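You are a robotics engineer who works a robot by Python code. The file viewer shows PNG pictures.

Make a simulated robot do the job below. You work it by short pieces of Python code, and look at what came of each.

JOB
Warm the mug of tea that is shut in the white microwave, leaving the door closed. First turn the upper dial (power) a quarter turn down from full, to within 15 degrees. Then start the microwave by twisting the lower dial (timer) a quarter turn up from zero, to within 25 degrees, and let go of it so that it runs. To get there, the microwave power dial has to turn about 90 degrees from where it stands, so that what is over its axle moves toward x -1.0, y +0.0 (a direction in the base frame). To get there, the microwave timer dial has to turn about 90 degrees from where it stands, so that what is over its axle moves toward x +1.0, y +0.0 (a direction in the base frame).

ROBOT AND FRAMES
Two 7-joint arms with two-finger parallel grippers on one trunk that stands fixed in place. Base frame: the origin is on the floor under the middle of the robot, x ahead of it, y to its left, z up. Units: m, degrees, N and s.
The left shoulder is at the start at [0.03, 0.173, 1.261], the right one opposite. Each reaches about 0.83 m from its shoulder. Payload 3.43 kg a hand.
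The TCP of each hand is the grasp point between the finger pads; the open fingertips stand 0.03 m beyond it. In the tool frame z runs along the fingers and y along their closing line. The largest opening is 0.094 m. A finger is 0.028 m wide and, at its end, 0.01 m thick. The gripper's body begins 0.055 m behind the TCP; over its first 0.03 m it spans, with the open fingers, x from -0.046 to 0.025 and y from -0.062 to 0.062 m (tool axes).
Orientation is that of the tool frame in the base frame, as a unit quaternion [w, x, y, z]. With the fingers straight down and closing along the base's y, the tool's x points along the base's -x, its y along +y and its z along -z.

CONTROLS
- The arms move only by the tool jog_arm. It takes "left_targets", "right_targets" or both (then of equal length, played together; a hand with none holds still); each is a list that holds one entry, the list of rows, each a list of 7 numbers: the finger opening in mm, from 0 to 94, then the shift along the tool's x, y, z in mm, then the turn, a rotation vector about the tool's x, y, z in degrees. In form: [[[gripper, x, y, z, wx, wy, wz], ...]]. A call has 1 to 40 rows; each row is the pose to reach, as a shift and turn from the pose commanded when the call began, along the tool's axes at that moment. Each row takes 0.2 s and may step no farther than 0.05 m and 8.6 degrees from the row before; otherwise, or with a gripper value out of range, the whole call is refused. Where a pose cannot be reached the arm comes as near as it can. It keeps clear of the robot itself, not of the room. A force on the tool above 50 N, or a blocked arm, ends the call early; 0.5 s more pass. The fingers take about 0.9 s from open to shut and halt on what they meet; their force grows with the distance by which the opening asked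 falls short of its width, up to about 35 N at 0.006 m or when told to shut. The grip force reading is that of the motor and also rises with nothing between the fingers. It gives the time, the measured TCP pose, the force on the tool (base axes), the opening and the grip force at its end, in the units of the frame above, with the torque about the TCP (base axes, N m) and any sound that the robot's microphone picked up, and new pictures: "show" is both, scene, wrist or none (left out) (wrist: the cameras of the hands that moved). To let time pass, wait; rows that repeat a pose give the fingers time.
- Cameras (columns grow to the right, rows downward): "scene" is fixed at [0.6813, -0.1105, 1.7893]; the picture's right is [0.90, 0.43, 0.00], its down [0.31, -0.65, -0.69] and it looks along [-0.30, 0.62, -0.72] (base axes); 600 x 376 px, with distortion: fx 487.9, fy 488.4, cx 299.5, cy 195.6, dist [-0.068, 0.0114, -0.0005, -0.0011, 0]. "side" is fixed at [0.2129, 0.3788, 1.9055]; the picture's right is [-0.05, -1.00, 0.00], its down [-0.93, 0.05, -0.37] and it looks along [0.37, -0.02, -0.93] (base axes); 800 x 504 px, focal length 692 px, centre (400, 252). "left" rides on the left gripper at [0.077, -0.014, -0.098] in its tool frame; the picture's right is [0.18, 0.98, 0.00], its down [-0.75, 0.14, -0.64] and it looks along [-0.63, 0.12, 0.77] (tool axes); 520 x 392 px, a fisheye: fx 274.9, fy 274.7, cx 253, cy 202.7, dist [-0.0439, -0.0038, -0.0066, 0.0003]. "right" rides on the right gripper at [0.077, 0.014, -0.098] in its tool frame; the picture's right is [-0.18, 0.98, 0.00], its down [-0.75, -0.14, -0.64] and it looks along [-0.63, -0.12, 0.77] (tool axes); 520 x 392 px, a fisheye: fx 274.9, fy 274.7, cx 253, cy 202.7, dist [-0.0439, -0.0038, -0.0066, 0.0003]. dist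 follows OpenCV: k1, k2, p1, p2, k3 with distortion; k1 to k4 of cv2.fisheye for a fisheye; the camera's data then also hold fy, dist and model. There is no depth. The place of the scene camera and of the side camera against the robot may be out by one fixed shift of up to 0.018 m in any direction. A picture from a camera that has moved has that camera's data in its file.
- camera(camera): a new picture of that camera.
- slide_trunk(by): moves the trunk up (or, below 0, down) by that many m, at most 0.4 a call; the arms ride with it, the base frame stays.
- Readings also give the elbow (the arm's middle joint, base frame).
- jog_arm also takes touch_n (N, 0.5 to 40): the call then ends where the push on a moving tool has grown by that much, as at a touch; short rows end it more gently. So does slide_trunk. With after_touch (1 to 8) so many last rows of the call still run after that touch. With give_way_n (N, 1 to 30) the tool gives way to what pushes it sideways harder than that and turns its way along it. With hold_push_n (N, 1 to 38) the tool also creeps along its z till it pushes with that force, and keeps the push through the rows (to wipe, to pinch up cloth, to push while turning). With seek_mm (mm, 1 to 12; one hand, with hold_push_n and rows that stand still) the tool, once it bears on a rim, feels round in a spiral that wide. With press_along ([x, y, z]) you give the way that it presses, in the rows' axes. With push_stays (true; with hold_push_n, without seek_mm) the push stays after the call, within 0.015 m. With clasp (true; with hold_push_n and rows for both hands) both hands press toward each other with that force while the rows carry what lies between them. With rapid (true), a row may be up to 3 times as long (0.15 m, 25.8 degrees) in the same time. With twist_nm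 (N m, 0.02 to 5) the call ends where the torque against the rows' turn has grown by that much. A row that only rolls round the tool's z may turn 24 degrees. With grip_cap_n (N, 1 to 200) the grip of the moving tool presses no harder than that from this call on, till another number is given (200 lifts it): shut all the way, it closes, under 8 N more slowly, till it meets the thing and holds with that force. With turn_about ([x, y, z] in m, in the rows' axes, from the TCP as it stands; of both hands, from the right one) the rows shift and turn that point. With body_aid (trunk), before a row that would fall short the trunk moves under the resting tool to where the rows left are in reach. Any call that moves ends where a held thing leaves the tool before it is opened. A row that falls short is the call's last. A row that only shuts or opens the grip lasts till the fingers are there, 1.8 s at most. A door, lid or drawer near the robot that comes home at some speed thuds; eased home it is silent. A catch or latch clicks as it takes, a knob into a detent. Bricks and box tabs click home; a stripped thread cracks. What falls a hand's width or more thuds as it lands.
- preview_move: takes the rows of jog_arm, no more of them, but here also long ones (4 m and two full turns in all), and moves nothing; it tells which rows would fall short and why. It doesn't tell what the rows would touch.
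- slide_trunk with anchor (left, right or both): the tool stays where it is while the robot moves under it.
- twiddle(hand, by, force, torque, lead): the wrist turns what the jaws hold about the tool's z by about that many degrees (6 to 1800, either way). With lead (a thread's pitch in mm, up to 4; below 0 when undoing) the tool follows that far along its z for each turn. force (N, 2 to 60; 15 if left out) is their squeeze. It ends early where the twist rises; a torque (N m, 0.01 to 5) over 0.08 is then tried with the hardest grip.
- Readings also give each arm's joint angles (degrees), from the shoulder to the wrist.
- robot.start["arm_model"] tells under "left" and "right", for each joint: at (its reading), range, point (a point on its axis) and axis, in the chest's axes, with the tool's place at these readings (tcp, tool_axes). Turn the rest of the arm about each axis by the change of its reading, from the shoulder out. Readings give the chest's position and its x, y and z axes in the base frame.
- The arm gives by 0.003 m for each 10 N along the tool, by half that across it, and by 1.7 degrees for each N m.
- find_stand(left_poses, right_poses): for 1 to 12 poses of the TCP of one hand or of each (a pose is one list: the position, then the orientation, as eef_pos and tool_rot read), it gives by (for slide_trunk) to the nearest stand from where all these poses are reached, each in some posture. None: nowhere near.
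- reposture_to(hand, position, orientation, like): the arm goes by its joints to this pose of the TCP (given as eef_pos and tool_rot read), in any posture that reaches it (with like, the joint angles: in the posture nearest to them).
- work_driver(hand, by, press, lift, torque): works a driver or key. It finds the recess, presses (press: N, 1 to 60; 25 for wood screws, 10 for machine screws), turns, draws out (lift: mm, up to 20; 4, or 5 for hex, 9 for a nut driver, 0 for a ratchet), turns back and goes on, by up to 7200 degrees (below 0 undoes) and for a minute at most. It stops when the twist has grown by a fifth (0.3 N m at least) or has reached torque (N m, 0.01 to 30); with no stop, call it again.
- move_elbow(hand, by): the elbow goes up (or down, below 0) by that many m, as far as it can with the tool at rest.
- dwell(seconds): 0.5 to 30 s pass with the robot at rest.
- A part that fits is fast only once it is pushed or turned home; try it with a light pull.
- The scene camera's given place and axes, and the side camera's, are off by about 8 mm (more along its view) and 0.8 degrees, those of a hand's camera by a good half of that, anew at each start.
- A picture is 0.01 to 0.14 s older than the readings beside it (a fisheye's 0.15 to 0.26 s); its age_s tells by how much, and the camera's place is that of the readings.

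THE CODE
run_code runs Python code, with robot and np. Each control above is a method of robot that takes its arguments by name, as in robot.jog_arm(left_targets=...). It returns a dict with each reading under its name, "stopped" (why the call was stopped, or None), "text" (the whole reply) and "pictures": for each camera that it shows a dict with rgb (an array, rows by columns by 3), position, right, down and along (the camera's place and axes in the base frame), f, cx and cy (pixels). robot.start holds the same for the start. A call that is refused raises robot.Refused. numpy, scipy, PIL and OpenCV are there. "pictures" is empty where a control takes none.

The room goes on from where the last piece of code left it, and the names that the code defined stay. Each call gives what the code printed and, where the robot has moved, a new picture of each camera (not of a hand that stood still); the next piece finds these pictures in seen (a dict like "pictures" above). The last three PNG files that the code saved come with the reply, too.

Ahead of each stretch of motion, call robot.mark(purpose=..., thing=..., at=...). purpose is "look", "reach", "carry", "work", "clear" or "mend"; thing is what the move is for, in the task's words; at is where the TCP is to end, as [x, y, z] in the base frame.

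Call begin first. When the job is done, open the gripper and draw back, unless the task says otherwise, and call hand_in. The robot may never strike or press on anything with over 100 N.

Request:
begin()

```text
The code runs in /workdir/runs/start0.
time_s: 0.0
left_eef_pos: [0.2912, 0.4083, 1.2929]
left_tool_rot: [0.0, 0.0, 1.0, 0.0]
left_contact_force: [-1.5, 0.0, 0.2]
left_torque: [0.0, -0.03, -0.01]
left_width: 0.0939
left_finger_force: 0.1
left_joint angles: [21.6, -7.0, -5.7, 107.7, -19.6, 70.9, -22.2]
left_elbow: [0.0252, 0.2832, 1.5654]
right_eef_pos: [0.4292, 0.0073, 1.2974]
right_tool_rot: [0.0, 0.0, 1.0, 0.0]
right_contact_force: [-1.1, 0.5, -0.2]
right_torque: [-0.02, 0.0, 0.03]
right_width: 0.0939
right_finger_force: 0.1
right_joint angles: [-34.4, 29.4, -3.1, 86.7, -16.0, 75.2, 37.3]
right_elbow: [0.1892, -0.1634, 1.5415]
trunk travel left (down, up): [-0.378, 0.032]
chest position: [0.0, 0.0004, 1.2613]
chest axes: [[1.0, -0.0002, 0.0], [0.0002, 1.0, 0.0], [0.0, 0.0, 1.0]]
at 0 s; pictures: scene, right, left, side
```

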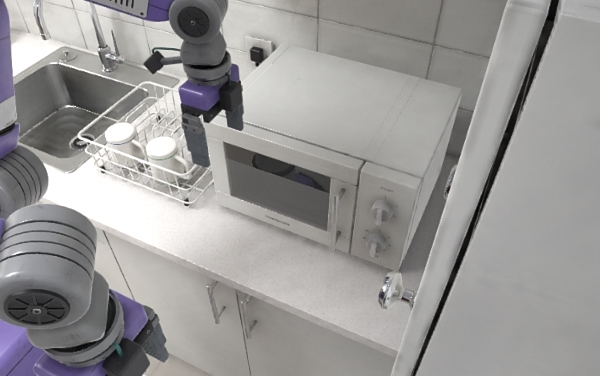

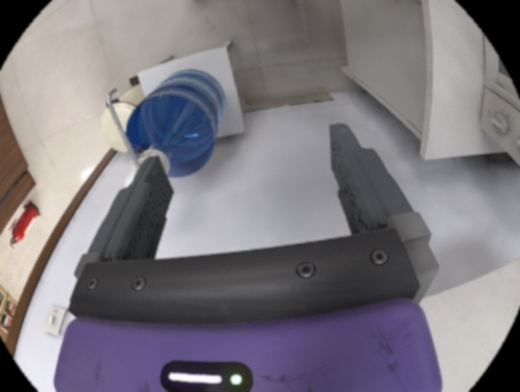

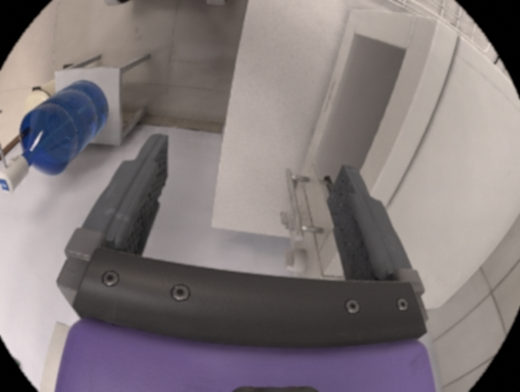

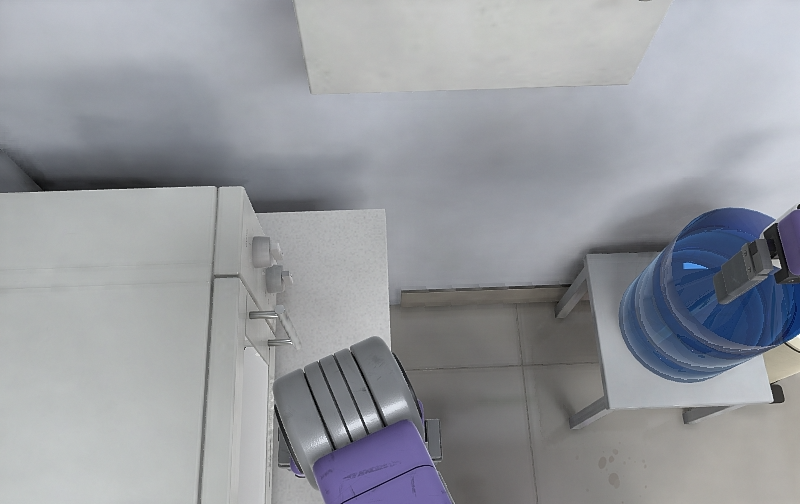

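```python
from PIL import Image
import cv2
print(robot.start.keys())
P=robot.start['pictures']
for k,v in P.items():
    print(k,{a:(b if a!='rgb' else b.shape) for a,b in v.items()})
print(robot.start['arm_model'])
def crop(img,box,s,name):
    Image.fromarray(img).crop(box).resize(((box[2]-box[0])*s,(box[3]-box[1])*s),Image.BICUBIC).save(name)
crop(P['scene']['rgb'],(320,150,440,290),8,'a.png')
crop(P['side']['rgb'],(210,180,330,360),6,'b.png')
```

```text
dict_keys(['stopped', 'text', 'time_s', 'left_eef_pos', 'left_tool_rot', 'left_contact_force', 'left_torque', 'left_width', 'left_finger_force', 'left_joint angles', 'left_elbow', 'right_eef_pos', 'right_tool_rot', 'right_contact_force', 'right_torque', 'right_width', 'right_finger_force', 'right_joint angles', 'right_elbow', 'trunk travel left (down, up)', 'chest position', 'chest axes', 'pictures', 'arm_model'])
scene {'position': array([ 0.6813, -0.1105,  1.7893]), 'right': array([0.9014, 0.4331, 0.    ]), 'down': array([ 0.3127, -0.6507, -0.6919]), 'along': array([-0.2997,  0.6237, -0.722 ]), 'f': 487.9, 'cx': 299.5, 'cy': 195.6, 'fy': 488.4, 'dist': array([-0.068 ,  0.0114, -0.0005, -0.0011,  0.    ]), 'model': 'radial', 'age_s': 0.03, 'rgb': (376, 600, 3)}
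right {'position': array([0.3519, 0.0194, 1.3961]), 'right': array([ 0.1851,  0.9828, -0.0014]), 'down': array([ 0.753 , -0.141 ,  0.6427]), 'along': array([ 0.6314, -0.12  , -0.766 ]), 'f': 274.9, 'cx': 253.0, 'cy': 202.7, 'fy': 274.7, 'dist': array([-0.0439, -0.0038, -0.0066,  0.0003]), 'model': 'fisheye', 'age_s': 0.209, 'rgb': (392, 520, 3)}
left {'position': array([0.2137, 0.3918, 1.3923]), 'right': array([-1.830e-01,  9.831e-01, -3.000e-04]), 'down': array([0.7531, 0.1404, 0.6427]), 'along': array([ 0.6319,  0.1175, -0.7661]), 'f': 274.9, 'cx': 253.0, 'cy': 202.7, 'fy': 274.7, 'dist': array([-0.0439, -0.0038, -0.0066,  0.0003]), 'model': 'fisheye', 'age_s': 0.186, 'rgb': (392, 520, 3)}
side {'position': array([0.2129, 0.3788, 1.9055]), 'right': array([-0.0536, -0.9986,  0.    ]), 'down': array([-0.926 ,  0.0497, -0.3742]), 'along': array([ 0.3737, -0.0201, -0.9273]), 'f': 692.4, 'cx': 400.0, 'cy': 252.0, 'age_s': 0.026, 'rgb': (504, 800, 3)}
{'left': {'at': [21.59, -7.01, -5.67, 107.68, -19.56, 70.87, -22.19], 'range': [[-129.0, 129.0], [-84.0, 118.0], [-147.0, 147.0], [2.0, 147.0], [-164.0, 164.0], [-115.0, 115.0], [-172.0, 172.0]], 'point': [[0.03, 0.1192, -0.1485], [0.03, 0.1734, 0.0], [0.019, 0.2023, 0.0917], [0.0247, 0.2862, 0.3041], [0.1137, 0.3353, 0.3045], [0.2908, 0.4075, 0.2381], [0.2907, 0.4075, 0.1681]], 'axis': [[0.0, 0.3429, 0.9394], [-0.3679, 0.8735, -0.3189], [0.1135, -0.2982, -0.9478], [-0.4573, 0.8312, -0.3162], [-0.8749, -0.3566, 0.3278], [-0.3774, 0.926, 0.0], [0.0001, 0.0, 1.0]], 'slides': [False, False, False, False, False, False, False], 'tcp': [0.2907, 0.4075, 0.0331], 'tool_axes': [[-1.0, 0.0003, 0.0001], [0.0003, 1.0, 0.0], [-0.0001, 0.0, -1.0]]}, 'right': {'at': [-34.39, 29.44, -3.08, 86.72, -16.0, 75.22, 37.25], 'range': [[-129.0, 129.0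], [-84.0, 118.0], [-147.0, 147.0], [2.0, 147.0], [-164.0, 164.0], [-115.0, 115.0], [-172.0, 172.0]], 'point': [[0.03, -0.1192, -0.1485], [0.03, -0.1734, 0.0], [0.0692, -0.1771, 0.0883], [0.1873, -0.1648, 0.2835], [0.2735, -0.1116, 0.2922], [0.4293, 0.0068, 0.2406], [0.4293, 0.0068, 0.1706]], 'axis': [[0.0, 0.3429, -0.9394], [-0.5648, 0.7752, 0.283], [0.4057, -0.0378, 0.9132], [-0.5254, 0.8079, 0.2668], [0.7699, 0.5849, -0.2551], [-0.6049, 0.7963, 0.0004], [-0.0002, 0.0003, -1.0]], 'slides': [False, False, False, False, False, False, False], 'tcp': [0.4293, 0.0068, 0.0356], 'tool_axes': [[-1.0, 0.0006, 0.0002], [0.0006, 1.0, 0.0003], [-0.0002, 0.0003, -1.0]]}}
at 0 s; pictures: a.png, b.png
```

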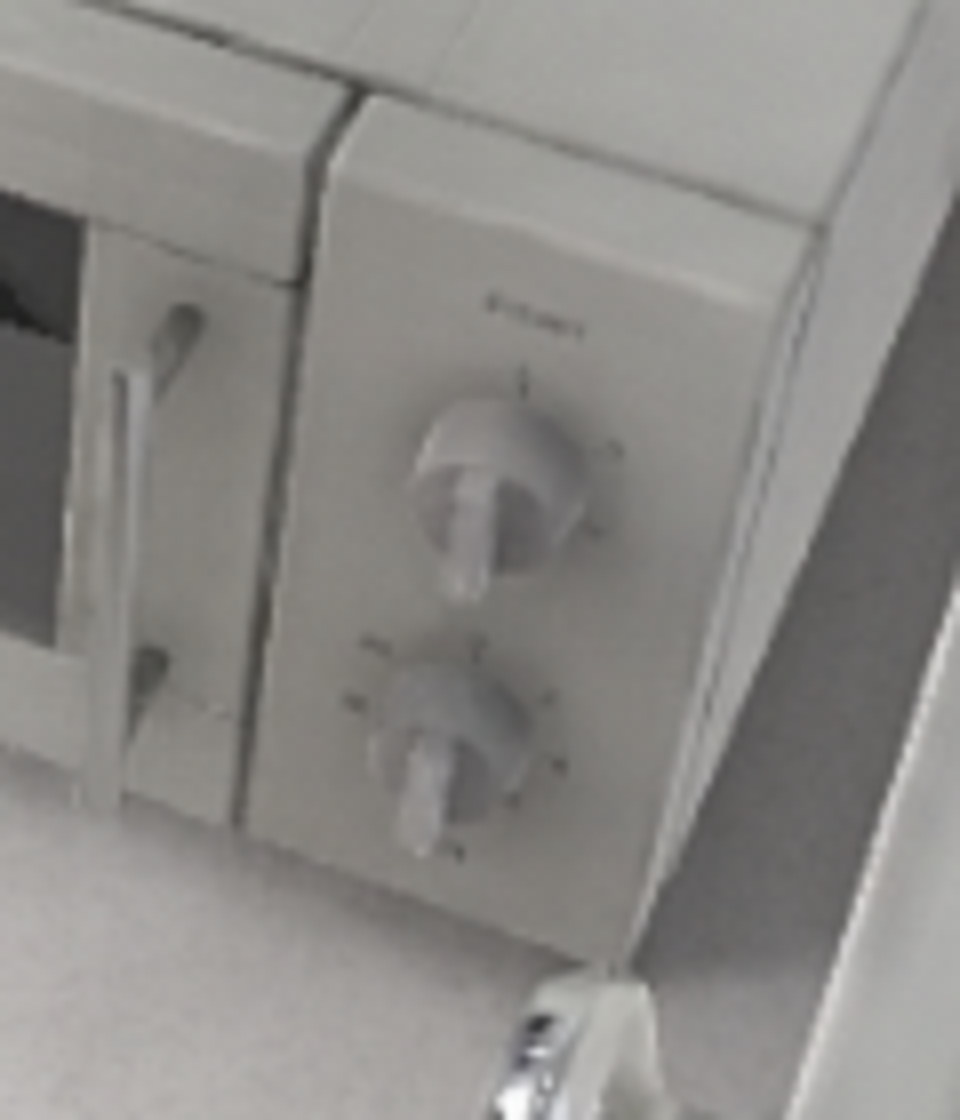

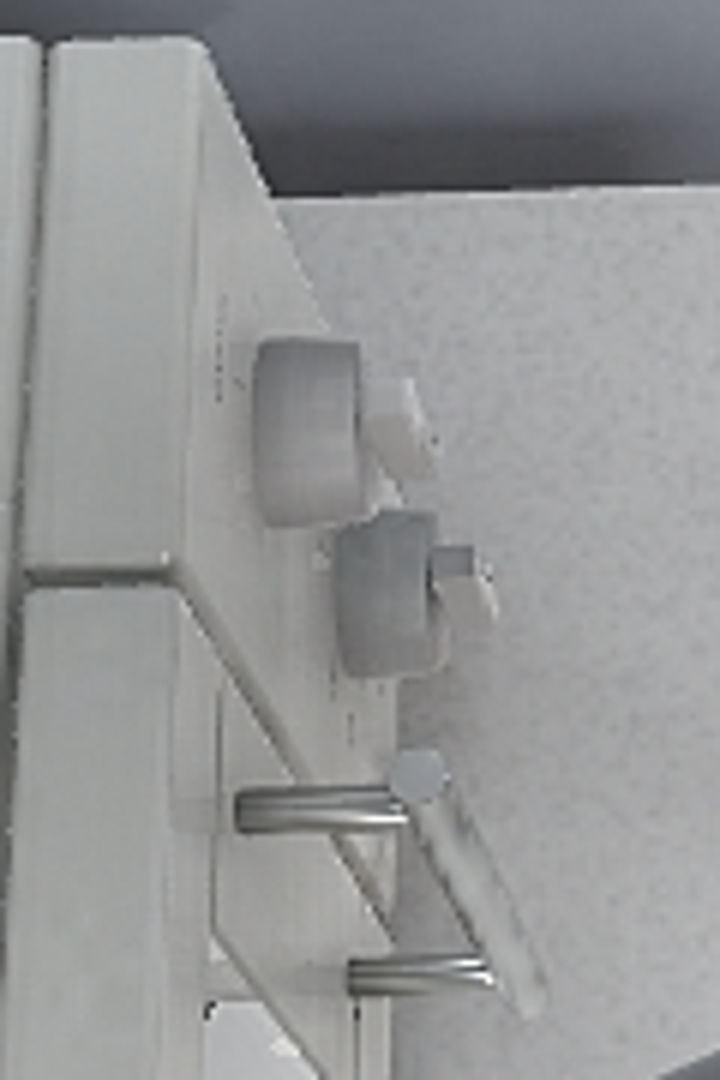

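```python
from scipy.spatial.transform import Rotation as Rot
def ray(c,u,v):
    fx=c['f'];fy=c.get('fy',fx)
    K=np.array([[fx,0,c['cx']],[0,fy,c['cy']],[0,0,1.]])
    p=np.array([[[u,v]]],float)
    m=c.get('model')
    if m=='fisheye': q=cv2.fisheye.undistortPoints(p,K,np.array(c['dist'],float))[0,0]
    elif m=='radial': q=cv2.undistortPoints(p,K,np.array(c['dist'],float))[0,0]
    else: q=[(u-c['cx'])/fx,(v-c['cy'])/fy]
    d=np.array(c['right'])*q[0]+np.array(c['down'])*q[1]+np.array(c['along'])
    return np.array(c['position'],float),d/np.linalg.norm(d)
def proj(c,X):
    X=np.atleast_2d(X)-np.array(c['position'])
    Y=X@np.array([c['right'],c['down'],c['along']]).T
    fx=c['f'];fy=c.get('fy',fx)
    K=np.array([[fx,0,c['cx']],[0,fy,c['cy']],[0,0,1.]])
    m=c.get('model')
    if m=='fisheye': return cv2.fisheye.projectPoints(Y[None],np.zeros(3),np.zeros(3),K,np.array(c['dist'],float))[0][0]
    return cv2.projectPoints(Y,np.zeros(3),np.zeros(3),K,np.array(c['dist'],float) if m else None)[0][:,0]
def tri(*rs):
    A=np.zeros((3,3));b=np.zeros(3)
    for o,d in rs:
        M=np.eye(3)-np.outer(d,d);A+=M;b+=M@o
    X=np.linalg.solve(A,b)
    return X,[round(np.linalg.norm(np.cross(X-o,d))*1000,1) for o,d in rs]
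sc=lambda x,y:ray(P['scene'],320+(x+.5)/8-.5,150+(y+.5)/8-.5)
sd=lambda x,y:ray(P['side'],210+(x+.5)/6-.5,180+(y+.5)/6-.5)
np.set_printoptions(precision=4,suppress=True)
for n,a,b in [('panel top right',(775,308),(203,42)),('panel top left',(328,172),(172,562)),('pow rib top front',(472,510),(413,388)),('pow rib bottom front',(462,598),(437,468)),('tim rib top',(425,772),(474,558)),('tim rib bot',(418,853),(496,620)),('handle top',(130,373),(418,775)),('handle upper root',(186,320),(238,812)),('handle low root',(150,662),(350,977))]:
    print(n,*tri(sc(*a),sd(*b)))
crop(P['left']['rgb'],(240,130,380,300),6,'a.png')
crop(P['right']['rgb'],(420,30,520,180),6,'b.png')
crop(P['scene']['rgb'],(0,0,600,376),2,'c.png')
```

```text
panel top right [0.6057 0.5449 1.1604] [np.float64(2.8), np.float64(2.8)]
panel top left [0.4963 0.5483 1.1552] [np.float64(3.0), np.float64(3.0)]
pow rib top front [0.5528 0.5112 1.1004] [np.float64(3.8), np.float64(3.8)]
pow rib bottom front [0.5516 0.5137 1.0633] [np.float64(1.3), np.float64(1.3)]
tim rib top [0.5527 0.5134 0.9973] [np.float64(4.3), np.float64(4.3)]
tim rib bot [0.5526 0.5152 0.9591] [np.float64(2.3), np.float64(2.3)]
handle top [0.4652 0.5079 1.1104] [np.float64(3.2), np.float64(3.2)]
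handle upper root [0.465  0.5473 1.0924] [np.float64(3.3), np.float64(3.3)]
handle low root [0.4646 0.5475 0.9582] [np.float64(4.4), np.float64(4.4)]
at 0 s; pictures: a.png, b.png, c.png
```

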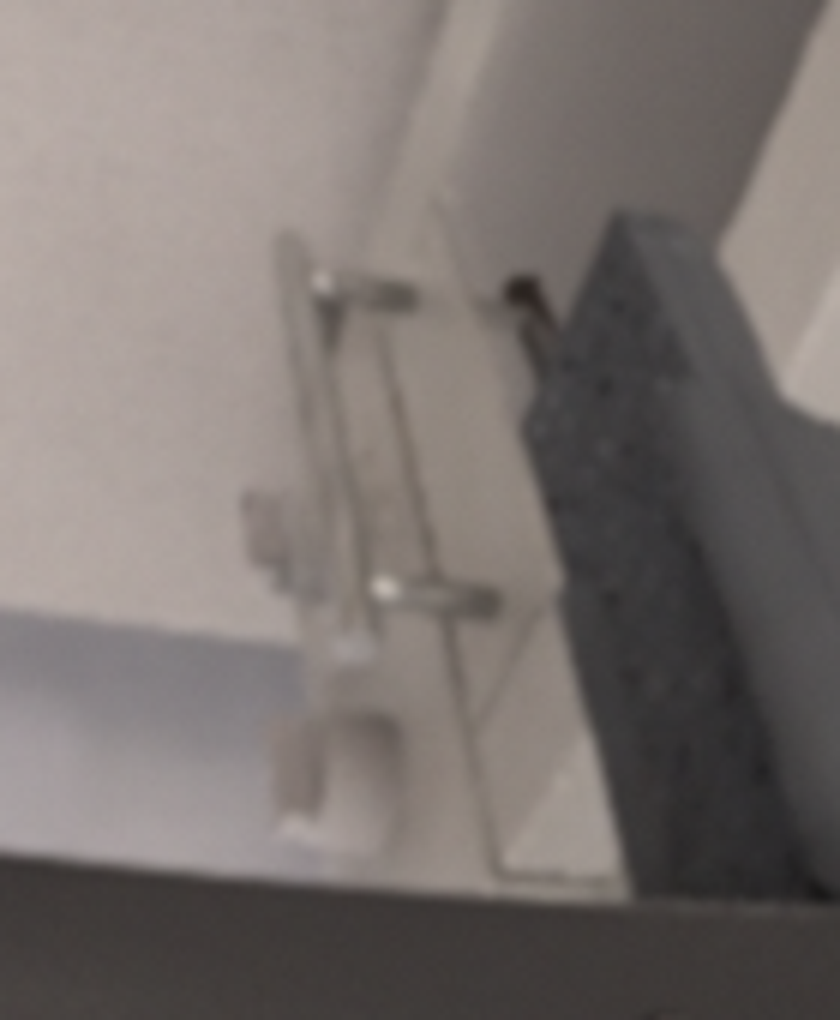

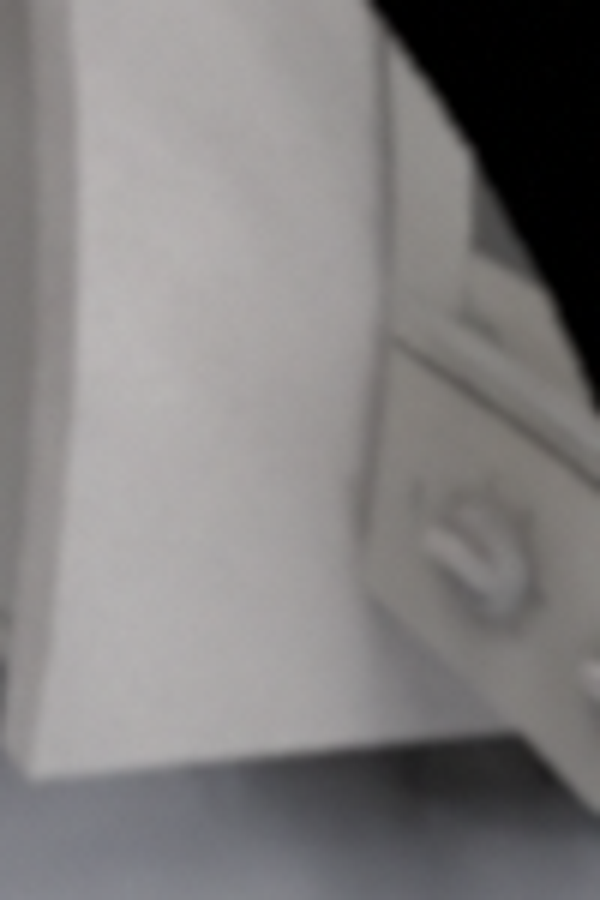

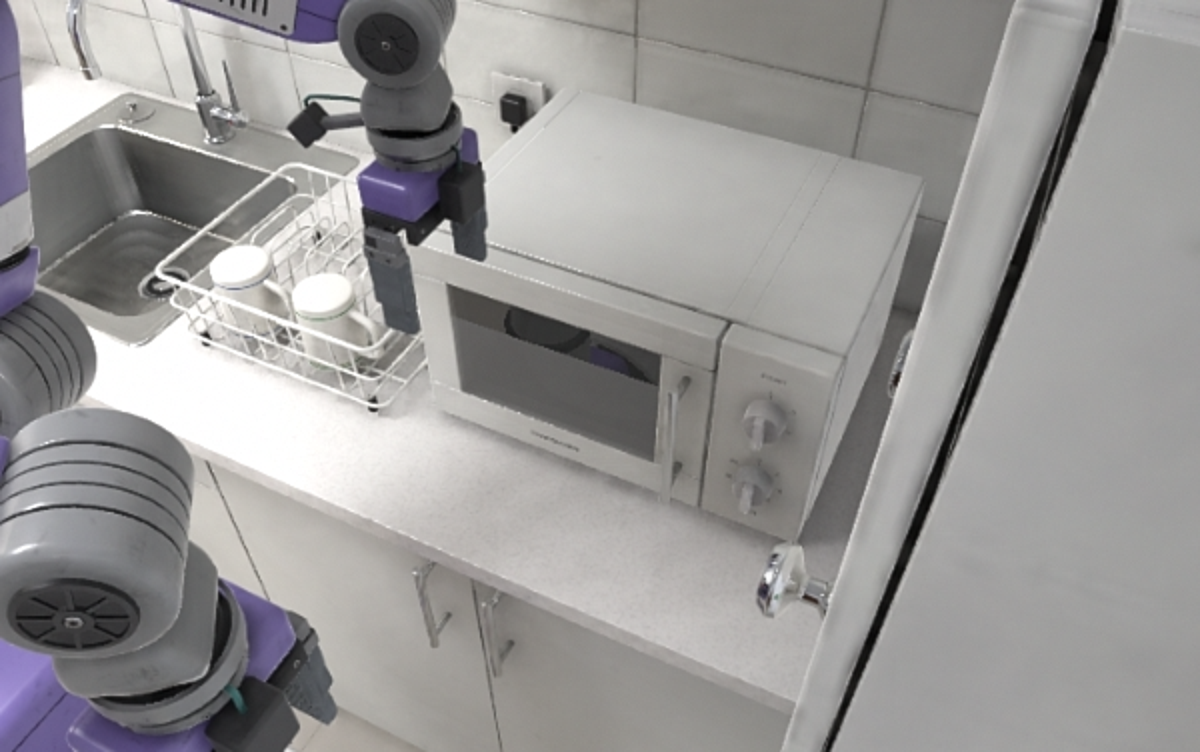

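```python
lf=lambda x,y:ray(P['left'],240+(x+.5)/6-.5,130+(y+.5)/6-.5)
rt=lambda x,y:ray(P['right'],420+(x+.5)/6-.5,30+(y+.5)/6-.5)
print('counter corner',*tri(ray(P['side'],385,209),ray(P['left'],211.5,228),rt(33,778)))
def onp(r,ax,val):
    o,d=r;return o+d*(val-o[ax])/d[ax]
print('handle top',*tri(sc(130,373),sd(418,775),lf(352,652)))
print('tim rib bot',*tri(sc(418,853),sd(496,620),lf(243,497),rt(425,545)))
print('tim rib bot hands',*tri(lf(243,497),rt(425,545)))
for z in (0.88,0.9):
    print(z,onp(ray(P['side'],385,209),2,z),onp(ray(P['side'],390,340),2,z),onp(ray(P['scene'],395,352),2,z),onp(ray(P['scene'],105,225),2,z))
print('top seam',onp(ray(P['side'],217,187),2,1.16),onp(ray(P['side'],199,500),2,1.16))
print('top seam sc',onp(ray(P['scene'],422,178),2,1.16),onp(ray(P['scene'],245,123),2,1.16))
print('bottom corner',onp(sc(620,975),1,0.546))
def R_of(q): return Rot.from_quat([q[1],q[2],q[3],q[0]])
def q_of(R): q=R.as_quat();return [q[3],q[0],q[1],q[2]]
def rows_from(p0,R0,poses):
    return [[float(g)]+list(map(float,R0.inv().apply(np.array(p)-p0)*1000))+list(map(float,(R0.inv()*R).as_rotvec(degrees=True))) for g,p,R in poses]
p0=np.array(robot.start['left_eef_pos']);R0=R_of(robot.start['left_tool_rot'])
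Rup=Rot.from_matrix(np.array([[0,0,1],[1,0,0],[0,1,0]],float).T)
pre=np.array([0.552,0.43,1.082])
N=22
poses=[]
dR=(R0.inv()*Rup).as_rotvec()
for i in range(1,N+1):
    t=i/N;s=t*t*(3-2*t)
    poses.append((94+(40-94)*s,p0+(pre-p0)*s+np.array([0,-0.015,0])*np.sin(np.pi*s),R0*Rot.from_rotvec(dR*s)))
rows=rows_from(p0,R0,poses)
print(robot.preview_move(left_targets=[rows])['text'])
rz=lambda a:Rot.from_rotvec([0,0,a],degrees=True)
more=[(40,[.552,.493,1.082],Rup),(40,[.552,.493,1.082],Rup*rz(-45)),(40,[.552,.493,1.082],Rup*rz(-90)),(40,[.552,.45,1.082],Rup*rz(-90)),(40,[.552,.45,.978],Rup),(40,[.552,.493,.978],Rup),(40,[.552,.493,.978],Rup*rz(45)),(40,[.552,.493,.978],Rup*rz(89)),(40,[.552,.42,1.0],Rup*rz(89))]
r=robot.preview_move(left_targets=[rows_from(p0,R0,poses+more)]);print(r)
```

```text
counter corner [0.6942 0.3756 0.915 ] [np.float64(7.0), np.float64(9.6), np.float64(5.8)]
handle top [0.468  0.5014 1.1301] [np.float64(10.7), np.float64(8.4), np.float64(10.9)]
tim rib bot [0.554  0.5085 0.9831] [np.float64(10.6), np.float64(9.3), np.float64(9.6), np.float64(2.4)]
tim rib bot hands [0.5571 0.5094 0.9885] [np.float64(3.6), np.float64(3.6)]
0.88 [0.7033 0.377  0.88  ] [0.483  0.3795 0.88  ] [0.662 0.369 0.88 ] [-0.0845  0.3771  0.88  ]
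0.9 [0.6938 0.3771 0.9   ] [0.4778 0.3795 0.9   ] [0.6624 0.3585 0.9   ] [-0.0676  0.3663  0.9   ]
top seam [0.6096 0.5786 1.16  ] [0.2534 0.5808 1.16  ]
top seam sc [0.6059 0.5726 1.16  ] [0.2267 0.5729 1.16  ]
bottom corner [0.6062 0.546  0.8949]
every row is in reach
{'stopped': None, 'text': 'every row is in reach', 'every row is in reach': '', 'pictures': {}}
at 0 s; pictures: scene, side
```

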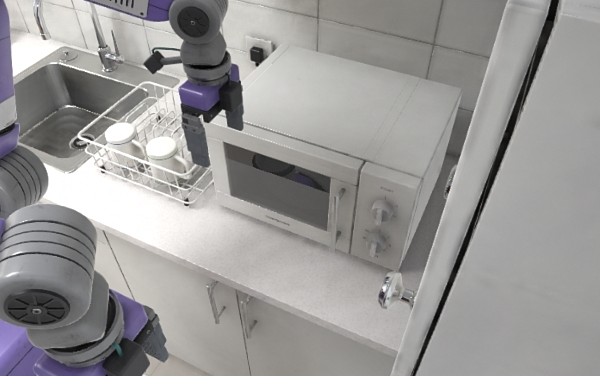

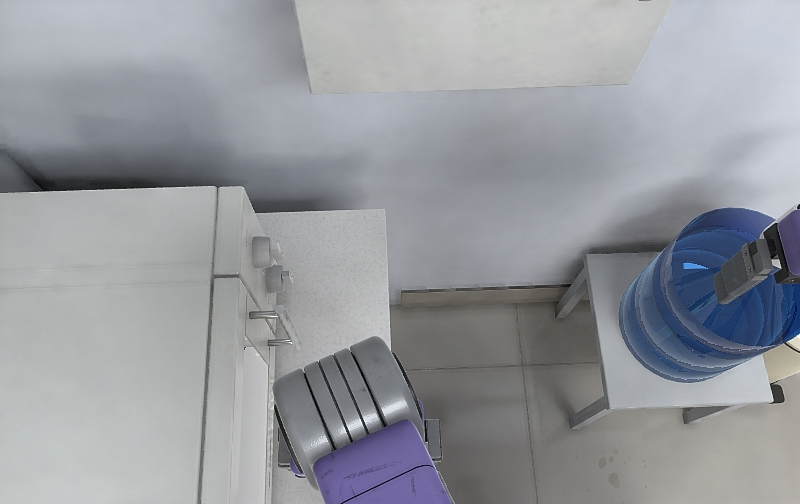

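```python
from PIL import ImageDraw
def overlay(c,pts,box,s,name,lines=()):
    im=Image.fromarray(c['rgb']).crop(box).resize(((box[2]-box[0])*s,(box[3]-box[1])*s),Image.BICUBIC)
    d=ImageDraw.Draw(im)
    f=lambda X:[((u+.5-box[0])*s,(v+.5-box[1])*s) for u,v in proj(c,np.array(X,float))]
    if len(pts):
        for x,y in f(pts): d.ellipse((x-2,y-2,x+2,y+2),fill='red')
    for L in lines: d.line(f(L),fill='lime')
    im.save(name)
tips=lambda p:[np.array(p)+[a,b,-0.03] for a in(-.014,.014) for b in(-.057,-.047,.047,.057)]
pl=robot.start['left_eef_pos'];pr=robot.start['right_eef_pos']
overlay(P['scene'],tips(pl),(160,60,280,190),7,'a.png')
overlay(P['side'],tips(pr),(690,190,800,330),7,'b.png')
overlay(P['left'],tips(pl),(60,100,460,330),3,'c.png')
```

```text
at 0 s; pictures: a.png, b.png, c.png
```

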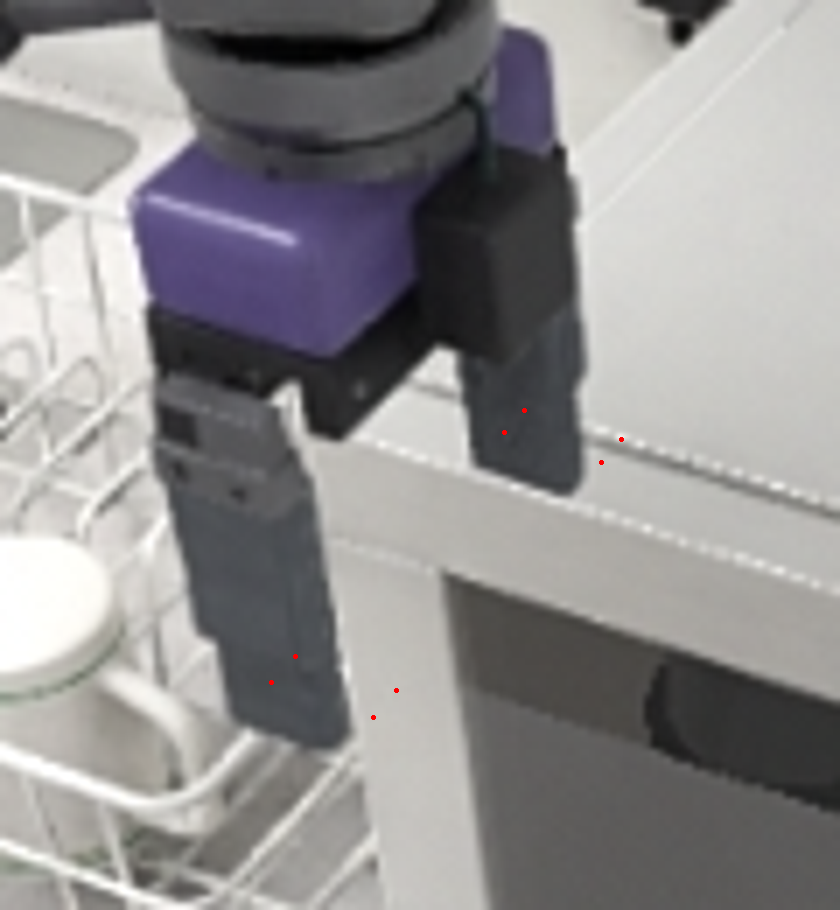

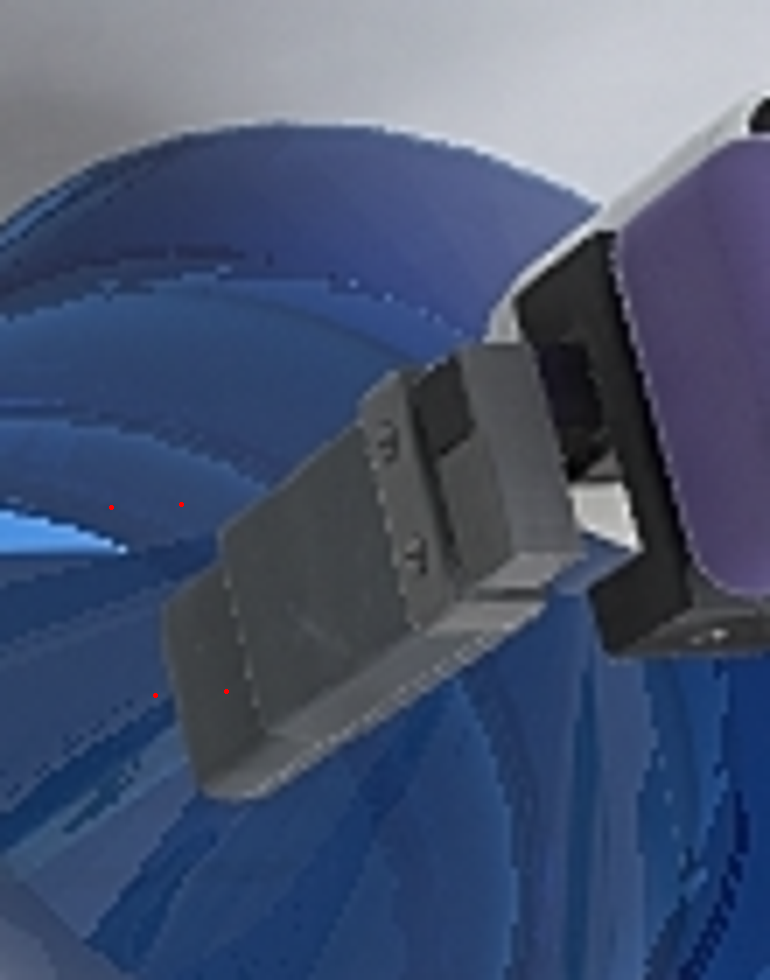

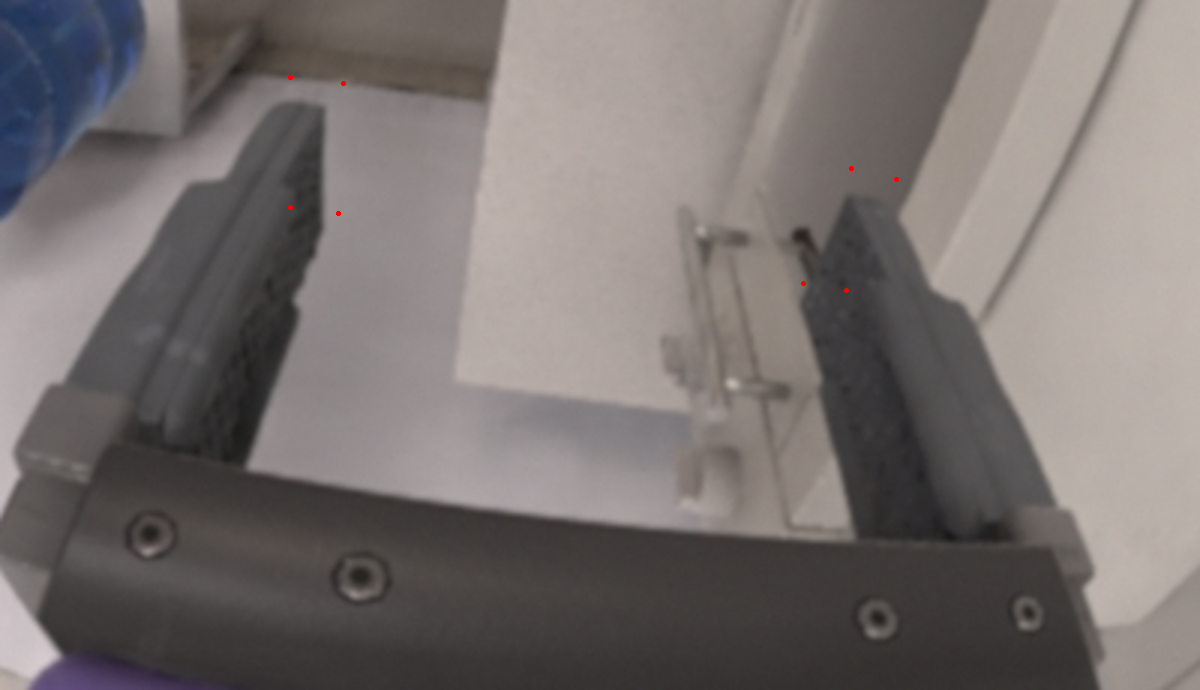

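```python
print(tri(sc(467+36,554-40),sd(425-30,428-90)))
pre=np.array([0.562,0.435,1.10])
N=20
poses=[]
for i in range(1,N+1):
    t=i/N;s=0.75*t*t*(3-2*t)+0.25*t
    poses.append((94+(36-94)*s,p0+(pre-p0)*s+np.array([0,-0.02,0])*np.sin(np.pi*s),R0*Rot.from_rotvec(dR*s)))
rows=rows_from(p0,R0,poses)
pv=robot.preview_move(left_targets=[rows])['text'];print(pv)
assert pv=='every row is in reach'
robot.mark(purpose='reach',thing='microwave power dial',at=list(pre))
r1=robot.jog_arm(left_targets=[rows]);print(r1['text'])
cp,cR=pre.copy(),Rup
```

```text
(array([0.5616, 0.5133, 1.1026]), [np.float64(5.9), np.float64(5.9)])
every row is in reach
time_s: 4.5
left_eef_pos: [0.5611, 0.4341, 1.1006]
left_tool_rot: [-0.5, 0.501, 0.5, 0.5]
left_contact_force: [-0.5, -0.1, 0.3]
left_torque: [0.01, -0.03, 0.01]
left_width: 0.0372
left_finger_force: 0.0
left_joint angles: [1.9, 73.1, -17.5, 66.7, -97.4, 88.1, -38.7]
left_elbow: [0.3466, 0.2122, 1.3099]
right_eef_pos: [0.4291, 0.0072, 1.2974]
right_tool_rot: [0.0, 0.0, 1.0, 0.0]
right_contact_force: [-0.8, 1.1, 0.6]
right_torque: [0.01, -0.01, 0.02]
right_width: 0.0939
right_finger_force: 0.0
right_joint angles: [-34.4, 29.4, -3.1, 86.7, -16.0, 75.2, 37.3]
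right_elbow: [0.1892, -0.1634, 1.5415]
left joints allow a turn about the tool's z of: [130.0, -210.0]
trunk travel left (down, up): [-0.378, 0.032]
chest position: [-0.0001, 0.0004, 1.2613]
chest axes: [[1.0, 0.0, 0.0001], [0.0, 1.0, 0.0], [-0.0001, 0.0, 1.0]]
at 4 s; pictures: scene, left, side
```

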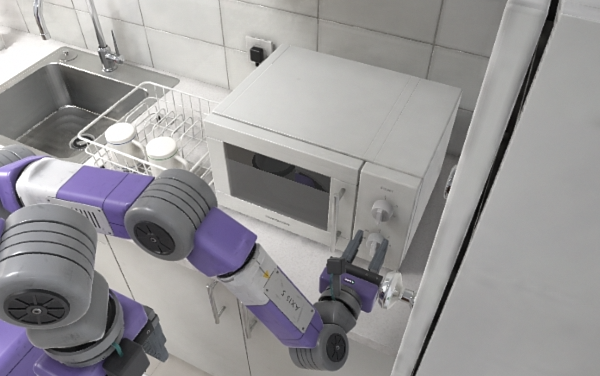

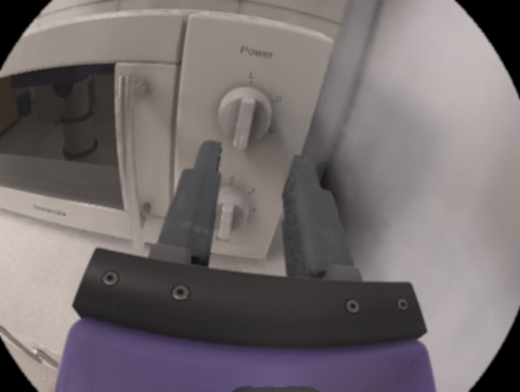

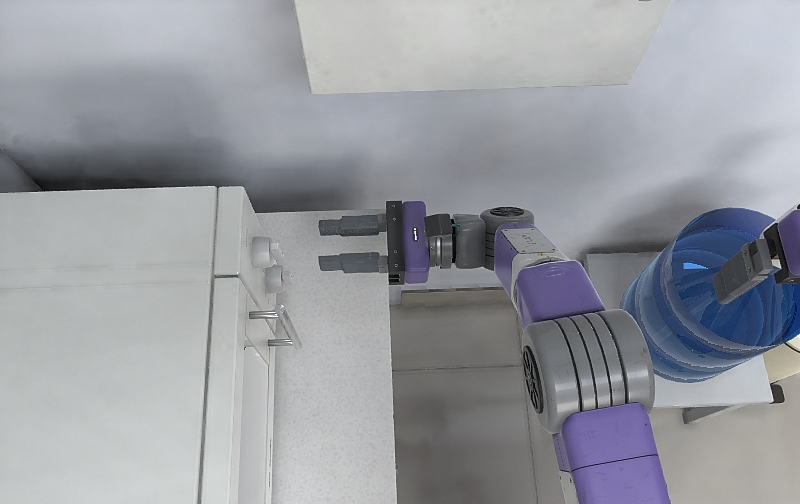

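```python
def avg(cam,n=5):
    L=[robot.camera(camera=cam)['pictures'][cam] for i in range(n)]
    c=dict(L[-1]);c['rgb']=np.mean([l['rgb'] for l in L],0).astype(np.uint8);return c
Q={k:avg(k) for k in('left','scene','side')}
print({a:b for a,b in Q['left'].items() if a!='rgb'})
def enh(img,lo=30,hi=200): return np.clip((img.astype(float)-lo)*255/(hi-lo),0,255).astype(np.uint8)
crop(enh(Q['left']['rgb']),(100,0,350,270),4,'a.png')
crop(enh(Q['scene']['rgb']),(320,150,440,290),8,'b.png')
crop(enh(Q['side']['rgb']),(230,200,400,330),7,'c.png')
```

```text
{'position': array([0.5473, 0.3343, 1.1772]), 'right': array([ 0.9831, -0.0016,  0.1829]), 'down': array([ 0.139 , -0.6431, -0.7531]), 'along': array([ 0.1188,  0.7658, -0.6319]), 'f': 274.9, 'cx': 253.0, 'cy': 202.7, 'fy': 274.7, 'dist': array([-0.0439, -0.0038, -0.0066,  0.0003]), 'model': 'fisheye', 'age_s': 0.201}
at 4 s; pictures: a.png, b.png, c.png
```

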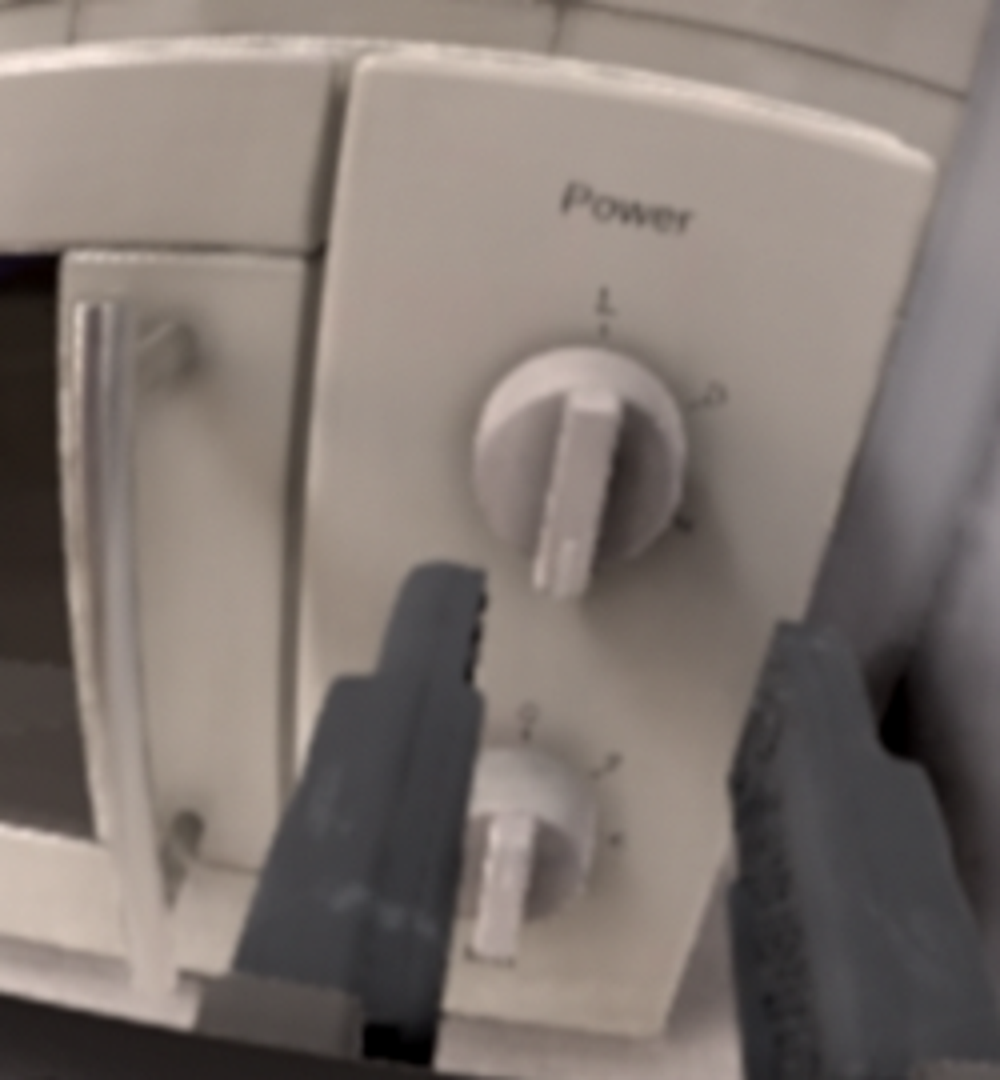

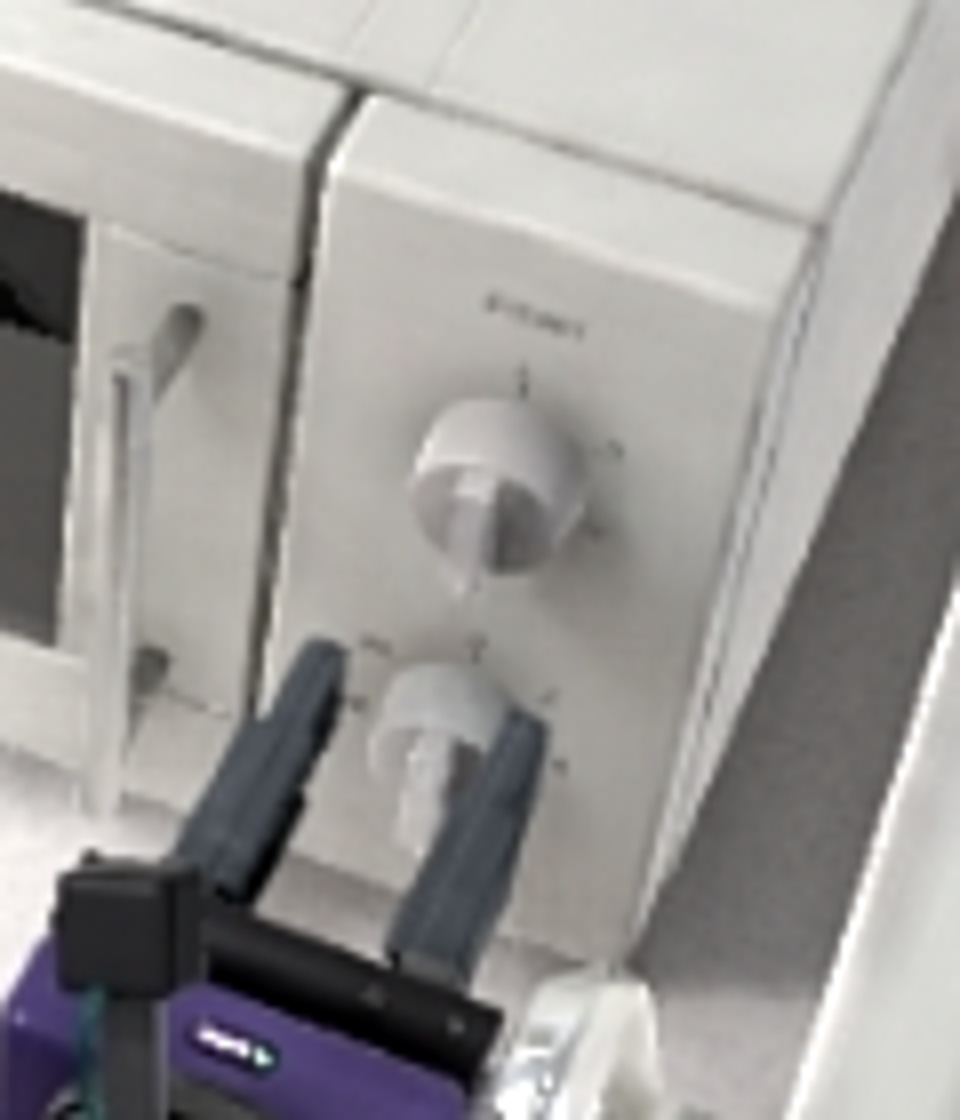

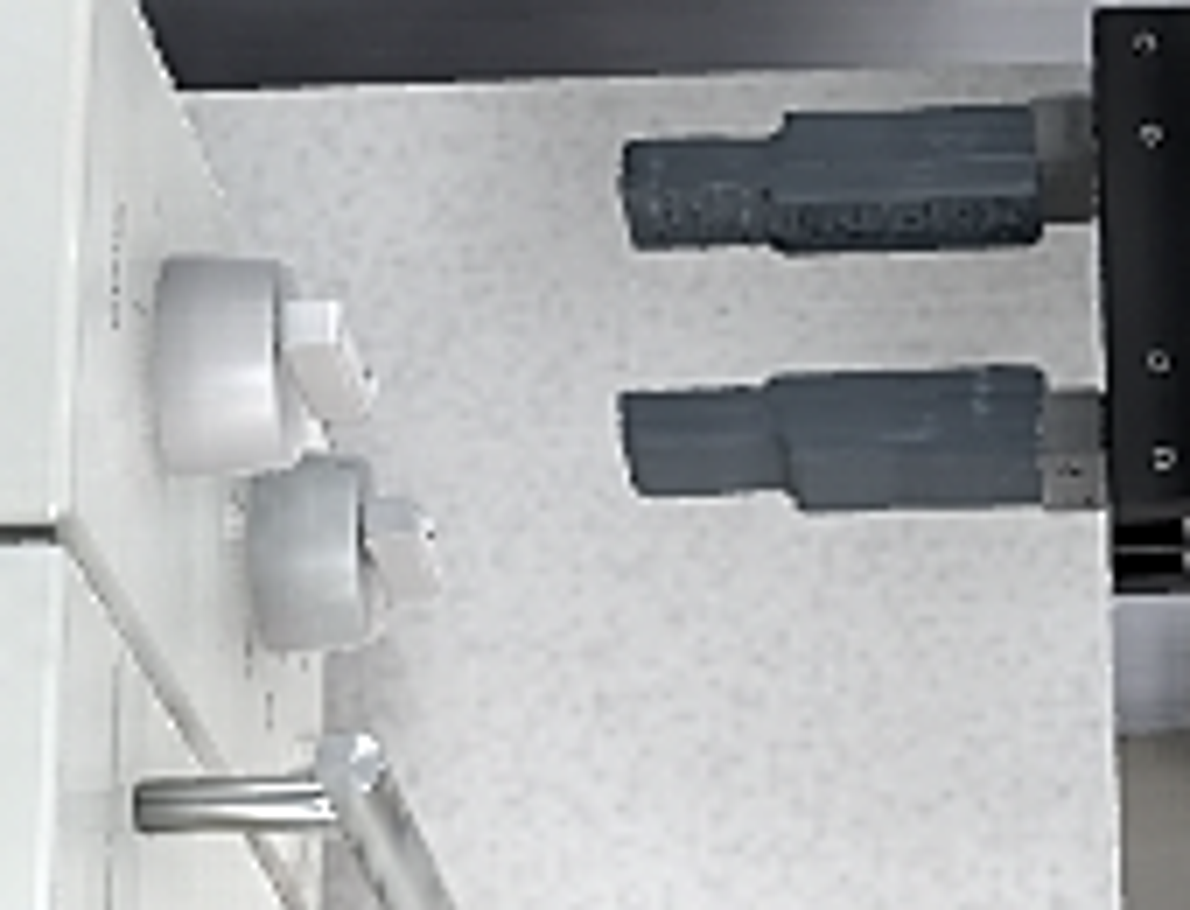

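```python
from scipy.optimize import least_squares
def px(o,s): return lambda x,y:(o[0]+(x+.5)/s-.5,o[1]+(y+.5)/s-.5)
L1=px((100,0),4);SC=px((320,150),8);S1=px((230,200),7);S0=px((210,180),6);L0=px((240,130),6);L0c=px((60,100),3);SC0=px((160,60),7);S0r=px((690,190),7)
views={'l0':('left',P['left']),'l1':('left',Q['left']),'sc':('scene',P['scene']),'sd':('side',P['side'])}
T={'t0':(p0,R0),'t1':(np.array(r1['left_eef_pos']),R_of(r1['left_tool_rot'])),'r0':(np.array(pr),R0)}
par=dict(x=.56,y=.547,zp=1.1,zt=1.0,yaw=0,d=.034,hp=.019,ht=.019,xl=-.055,xr=.055,ztop=1.18,zbot=.92,hx=-.088,hd=.04,hz=1.13,hz1=1.11,hz2=.98,rp=.033,rt=.033,txt=.055,fw=.013,fl=.03,sx=.025,sz=-.063,sy1=.02,sy2=.04)
def W(a,x,d,z): return np.array([a['x'],a['y'],0])+Rot.from_rotvec([0,0,a['yaw']]).apply([x,-d,z])
def TT(t,v): return T[t][0]+T[t][1].apply(v)
w1=.0372/2;w0=.047
obs=[]
def O(f,s=0.7,**k):
    for v,uv in k.items(): obs.append((f,v,uv,s))
O(lambda a:W(a,a['xl'],0,a['ztop']),1.2,l1=L1(358,62),sc=SC(328,172),sd=S0(172,562))
O(lambda a:W(a,a['xr'],0,a['ztop']),1.2,l1=L1(935,165),sc=SC(775,308),sd=S0(203,42))
O(lambda a:W(a,a['xr'],0,a['zbot']),1.5,l1=L1(662,1035),sc=SC(622,975))
O(lambda a:W(a,0,a['d'],a['zp']+a['hp']),l1=L1(593,413),sc=SC(472,497),sd=S1(340,320),l0=L0(280,828))
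O(lambda a:W(a,0,a['d'],a['zp']-a['hp']),l1=L1(557,597),sc=SC(458,596),sd=S1(373,398))
O(lambda a:W(a,0,a['d'],a['zt']+a['ht']),l1=L1(510,843),sc=SC(425,765),sd=S1(412,516))
O(lambda a:W(a,0,a['d'],a['zt']-a['ht']),l1=L1(493,957),sc=SC(415,853),sd=S1(440,578),l0=L0(243,497))
O(lambda a:W(a,a['hx'],a['hd'],a['hz']),1,l1=L1(103,300),sc=SC(130,362),sd=S0(418,775),l0=L0(352,652))
O(lambda a:W(a,a['hx'],0,a['hz1']),1,l1=L1(172,345),sc=SC(186,320),sd=S0(238,812),l0=L0(495,600))
O(lambda a:W(a,a['hx'],0,a['hz2']),1,l1=L1(187,828),sc=SC(152,662),sd=S0(350,977),l0=L0(412,296))
O(lambda a:W(a,0,0,a['zp']+a['txt']),l1=L1(627,208),sc=SC(535,315),sd=S1(118,268))
def tick(k,r,ang): return lambda a:W(a,a[r]*np.sin(np.radians(ang)),0,a[k]+a[r]*np.cos(np.radians(ang)))
O(tick('zp','rp',0),l1=L1(606,302),sc=SC(525,374))
O(tick('zp','rp',60),l1=L1(713,395),sc=SC(614,449))
O(tick('zp','rp',120),l1=L1(683,522),sc=SC(595,531))
O(tick('zt','rt',0),l1=L1(527,713),sc=SC(478,643))
F=lambda t,sx,y:(lambda a:TT(t,[sx*a['fw'],y,a['fl']]))
O(F('t1',1,-w1),1.2,l1=L1(487,570),sd=S1(618,395))
O(F('t1',1,w1),1.2,l1=L1(778,622))
O(F('t1',-1,w1),1.2,l1=L1(730,780),sd=S1(635,248))
O(F('t1',1,w1+.01),sd=S1(622,141));O(F('t1',-1,-w1-.01),sd=S1(637,499))
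O(F('t1',1,-w1-.005),sc=SC(328,640));O(F('t1',1,w1+.005),sc=SC(530,714))
O(F('t0',1,-w0),1.2,l0=L0c(325,105));O(F('t0',1,w0),1.2,l0=L0c(849,196));O(F('t0',-1,w0),1.2,l0=L0c(803,305))
O(F('t0',1,-w0-.01),1,sc=SC0(232,720));O(F('t0',-1,-w0-.01),1,sc=SC0(335,752));O(F('t0',1,w0),1,sc=SC0(473,466));O(F('t0',-1,w0),1,sc=SC0(566,497))
O(F('r0',1,w0+.01),1,sd=S0r(203,797));O(F('r0',-1,w0+.01),1,sd=S0r(162,610))
Sx=lambda t,k,sg:(lambda a:TT(t,[a['sx'],sg*a[k],a['sz']]))
O(Sx('t1','sy2',1),.5,l1=L0c(1028,612),sd=S1(1145,41),sc=SC(457,1025))
O(Sx('t1','sy1',1),.5,l1=L0c(877,620),sd=S1(1151,133),sc=SC(374,993))
O(Sx('t1','sy1',-1),.5,l1=L0c(360,577),sd=S1(1158,360))
O(Sx('t1','sy2',-1),.5,l1=L0c(151,535),sd=S1(1163,458))
def corr(c,e):
    M=np.array([c['right'],c['down'],c['along']]).T
    c2=dict(c);c2['position']=np.array(c['position'])+M@e[:3]
    M2=M@Rot.from_rotvec(e[3:]).as_matrix()
    c2['right'],c2['down'],c2['along']=M2.T
    return c2
def fit():
    keys=list(par)
    def unp(z): return dict(zip(keys,z[18:])),dict(left=z[:6],scene=z[6:12],side=z[12:18])
    def res(z):
        a,E=unp(z);C={v:corr(c,E[k]) for v,(k,c) in views.items()}
        r=[(proj(C[v],f(a))[0]-uv)/s for f,v,uv,s in obs]
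        pri=[E['left']/([.004]*3+[.007]*3),E['scene']/([.012]*3+[.012]*3),E['side']/([.012]*3+[.012]*3),[(a['fl']-.03)/.0005,(a['fw']-.013)/.001,(a['sx']-.025)/.002]]
        return np.concatenate(r+pri)
    s=least_squares(res,np.r_[np.zeros(18),[par[k] for k in keys]],x_scale=.01,loss='soft_l1')
    a,E=unp(s.x);sg=np.sqrt(np.diag(np.linalg.inv(s.jac.T@s.jac)))[18:]
    print({k:(round(float(a[k]),4),round(float(e),4)) for k,e in zip(keys,sg)});print(E)
    rr=s.fun[:2*len(obs)].reshape(-1,2);print('rms',rr.std(),[(i,obs[i][1],rr[i].round(1)) for i in range(len(obs)) if abs(rr[i]).max()>1.8])
    return a,E
A,E=fit()
```

```text
{'x': (0.5537, 0.0004), 'y': (0.5444, 0.001), 'zp': (1.1039, 0.0006), 'zt': (1.007, 0.0009), 'yaw': (0.0082, 0.0077), 'd': (0.0332, 0.0007), 'hp': (0.018, 0.0006), 'ht': (0.0181, 0.0006), 'xl': (-0.0535, 0.0008), 'xr': (0.0544, 0.0008), 'ztop': (1.1756, 0.0009), 'zbot': (0.9267, 0.003), 'hx': (-0.0841, 0.0005), 'hd': (0.0383, 0.0012), 'hz': (1.1344, 0.0009), 'hz1': (1.1142, 0.001), 'hz2': (0.9846, 0.0015), 'rp': (0.0285, 0.0005), 'rt': (0.0289, 0.0011), 'txt': (0.0484, 0.0007), 'fw': (0.0136, 0.0004), 'fl': (0.0294, 0.0007), 'sx': (0.0245, 0.0007), 'sz': (-0.0648, 0.0007), 'sy1': (0.0216, 0.0002), 'sy2': (0.0393, 0.0004)}
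{'left': array([-0.0009, -0.005 ,  0.0002,  0.0003,  0.0042, -0.0045]), 'scene': array([ 0.0084, -0.003 ,  0.0083,  0.0099, -0.0004, -0.0067]), 'side': array([-0.0054, -0.0109,  0.0104, -0.0011,  0.0037, -0.0124])}
rms 0.737146026417815 [(47, 'l1', array([-1.8, -1.1])), (48, 'l1', array([-2.2, -1.1])), (54, 'l0', array([4.8, 2.1]))]
at 4 s; pictures: none, as the robot has not moved
```

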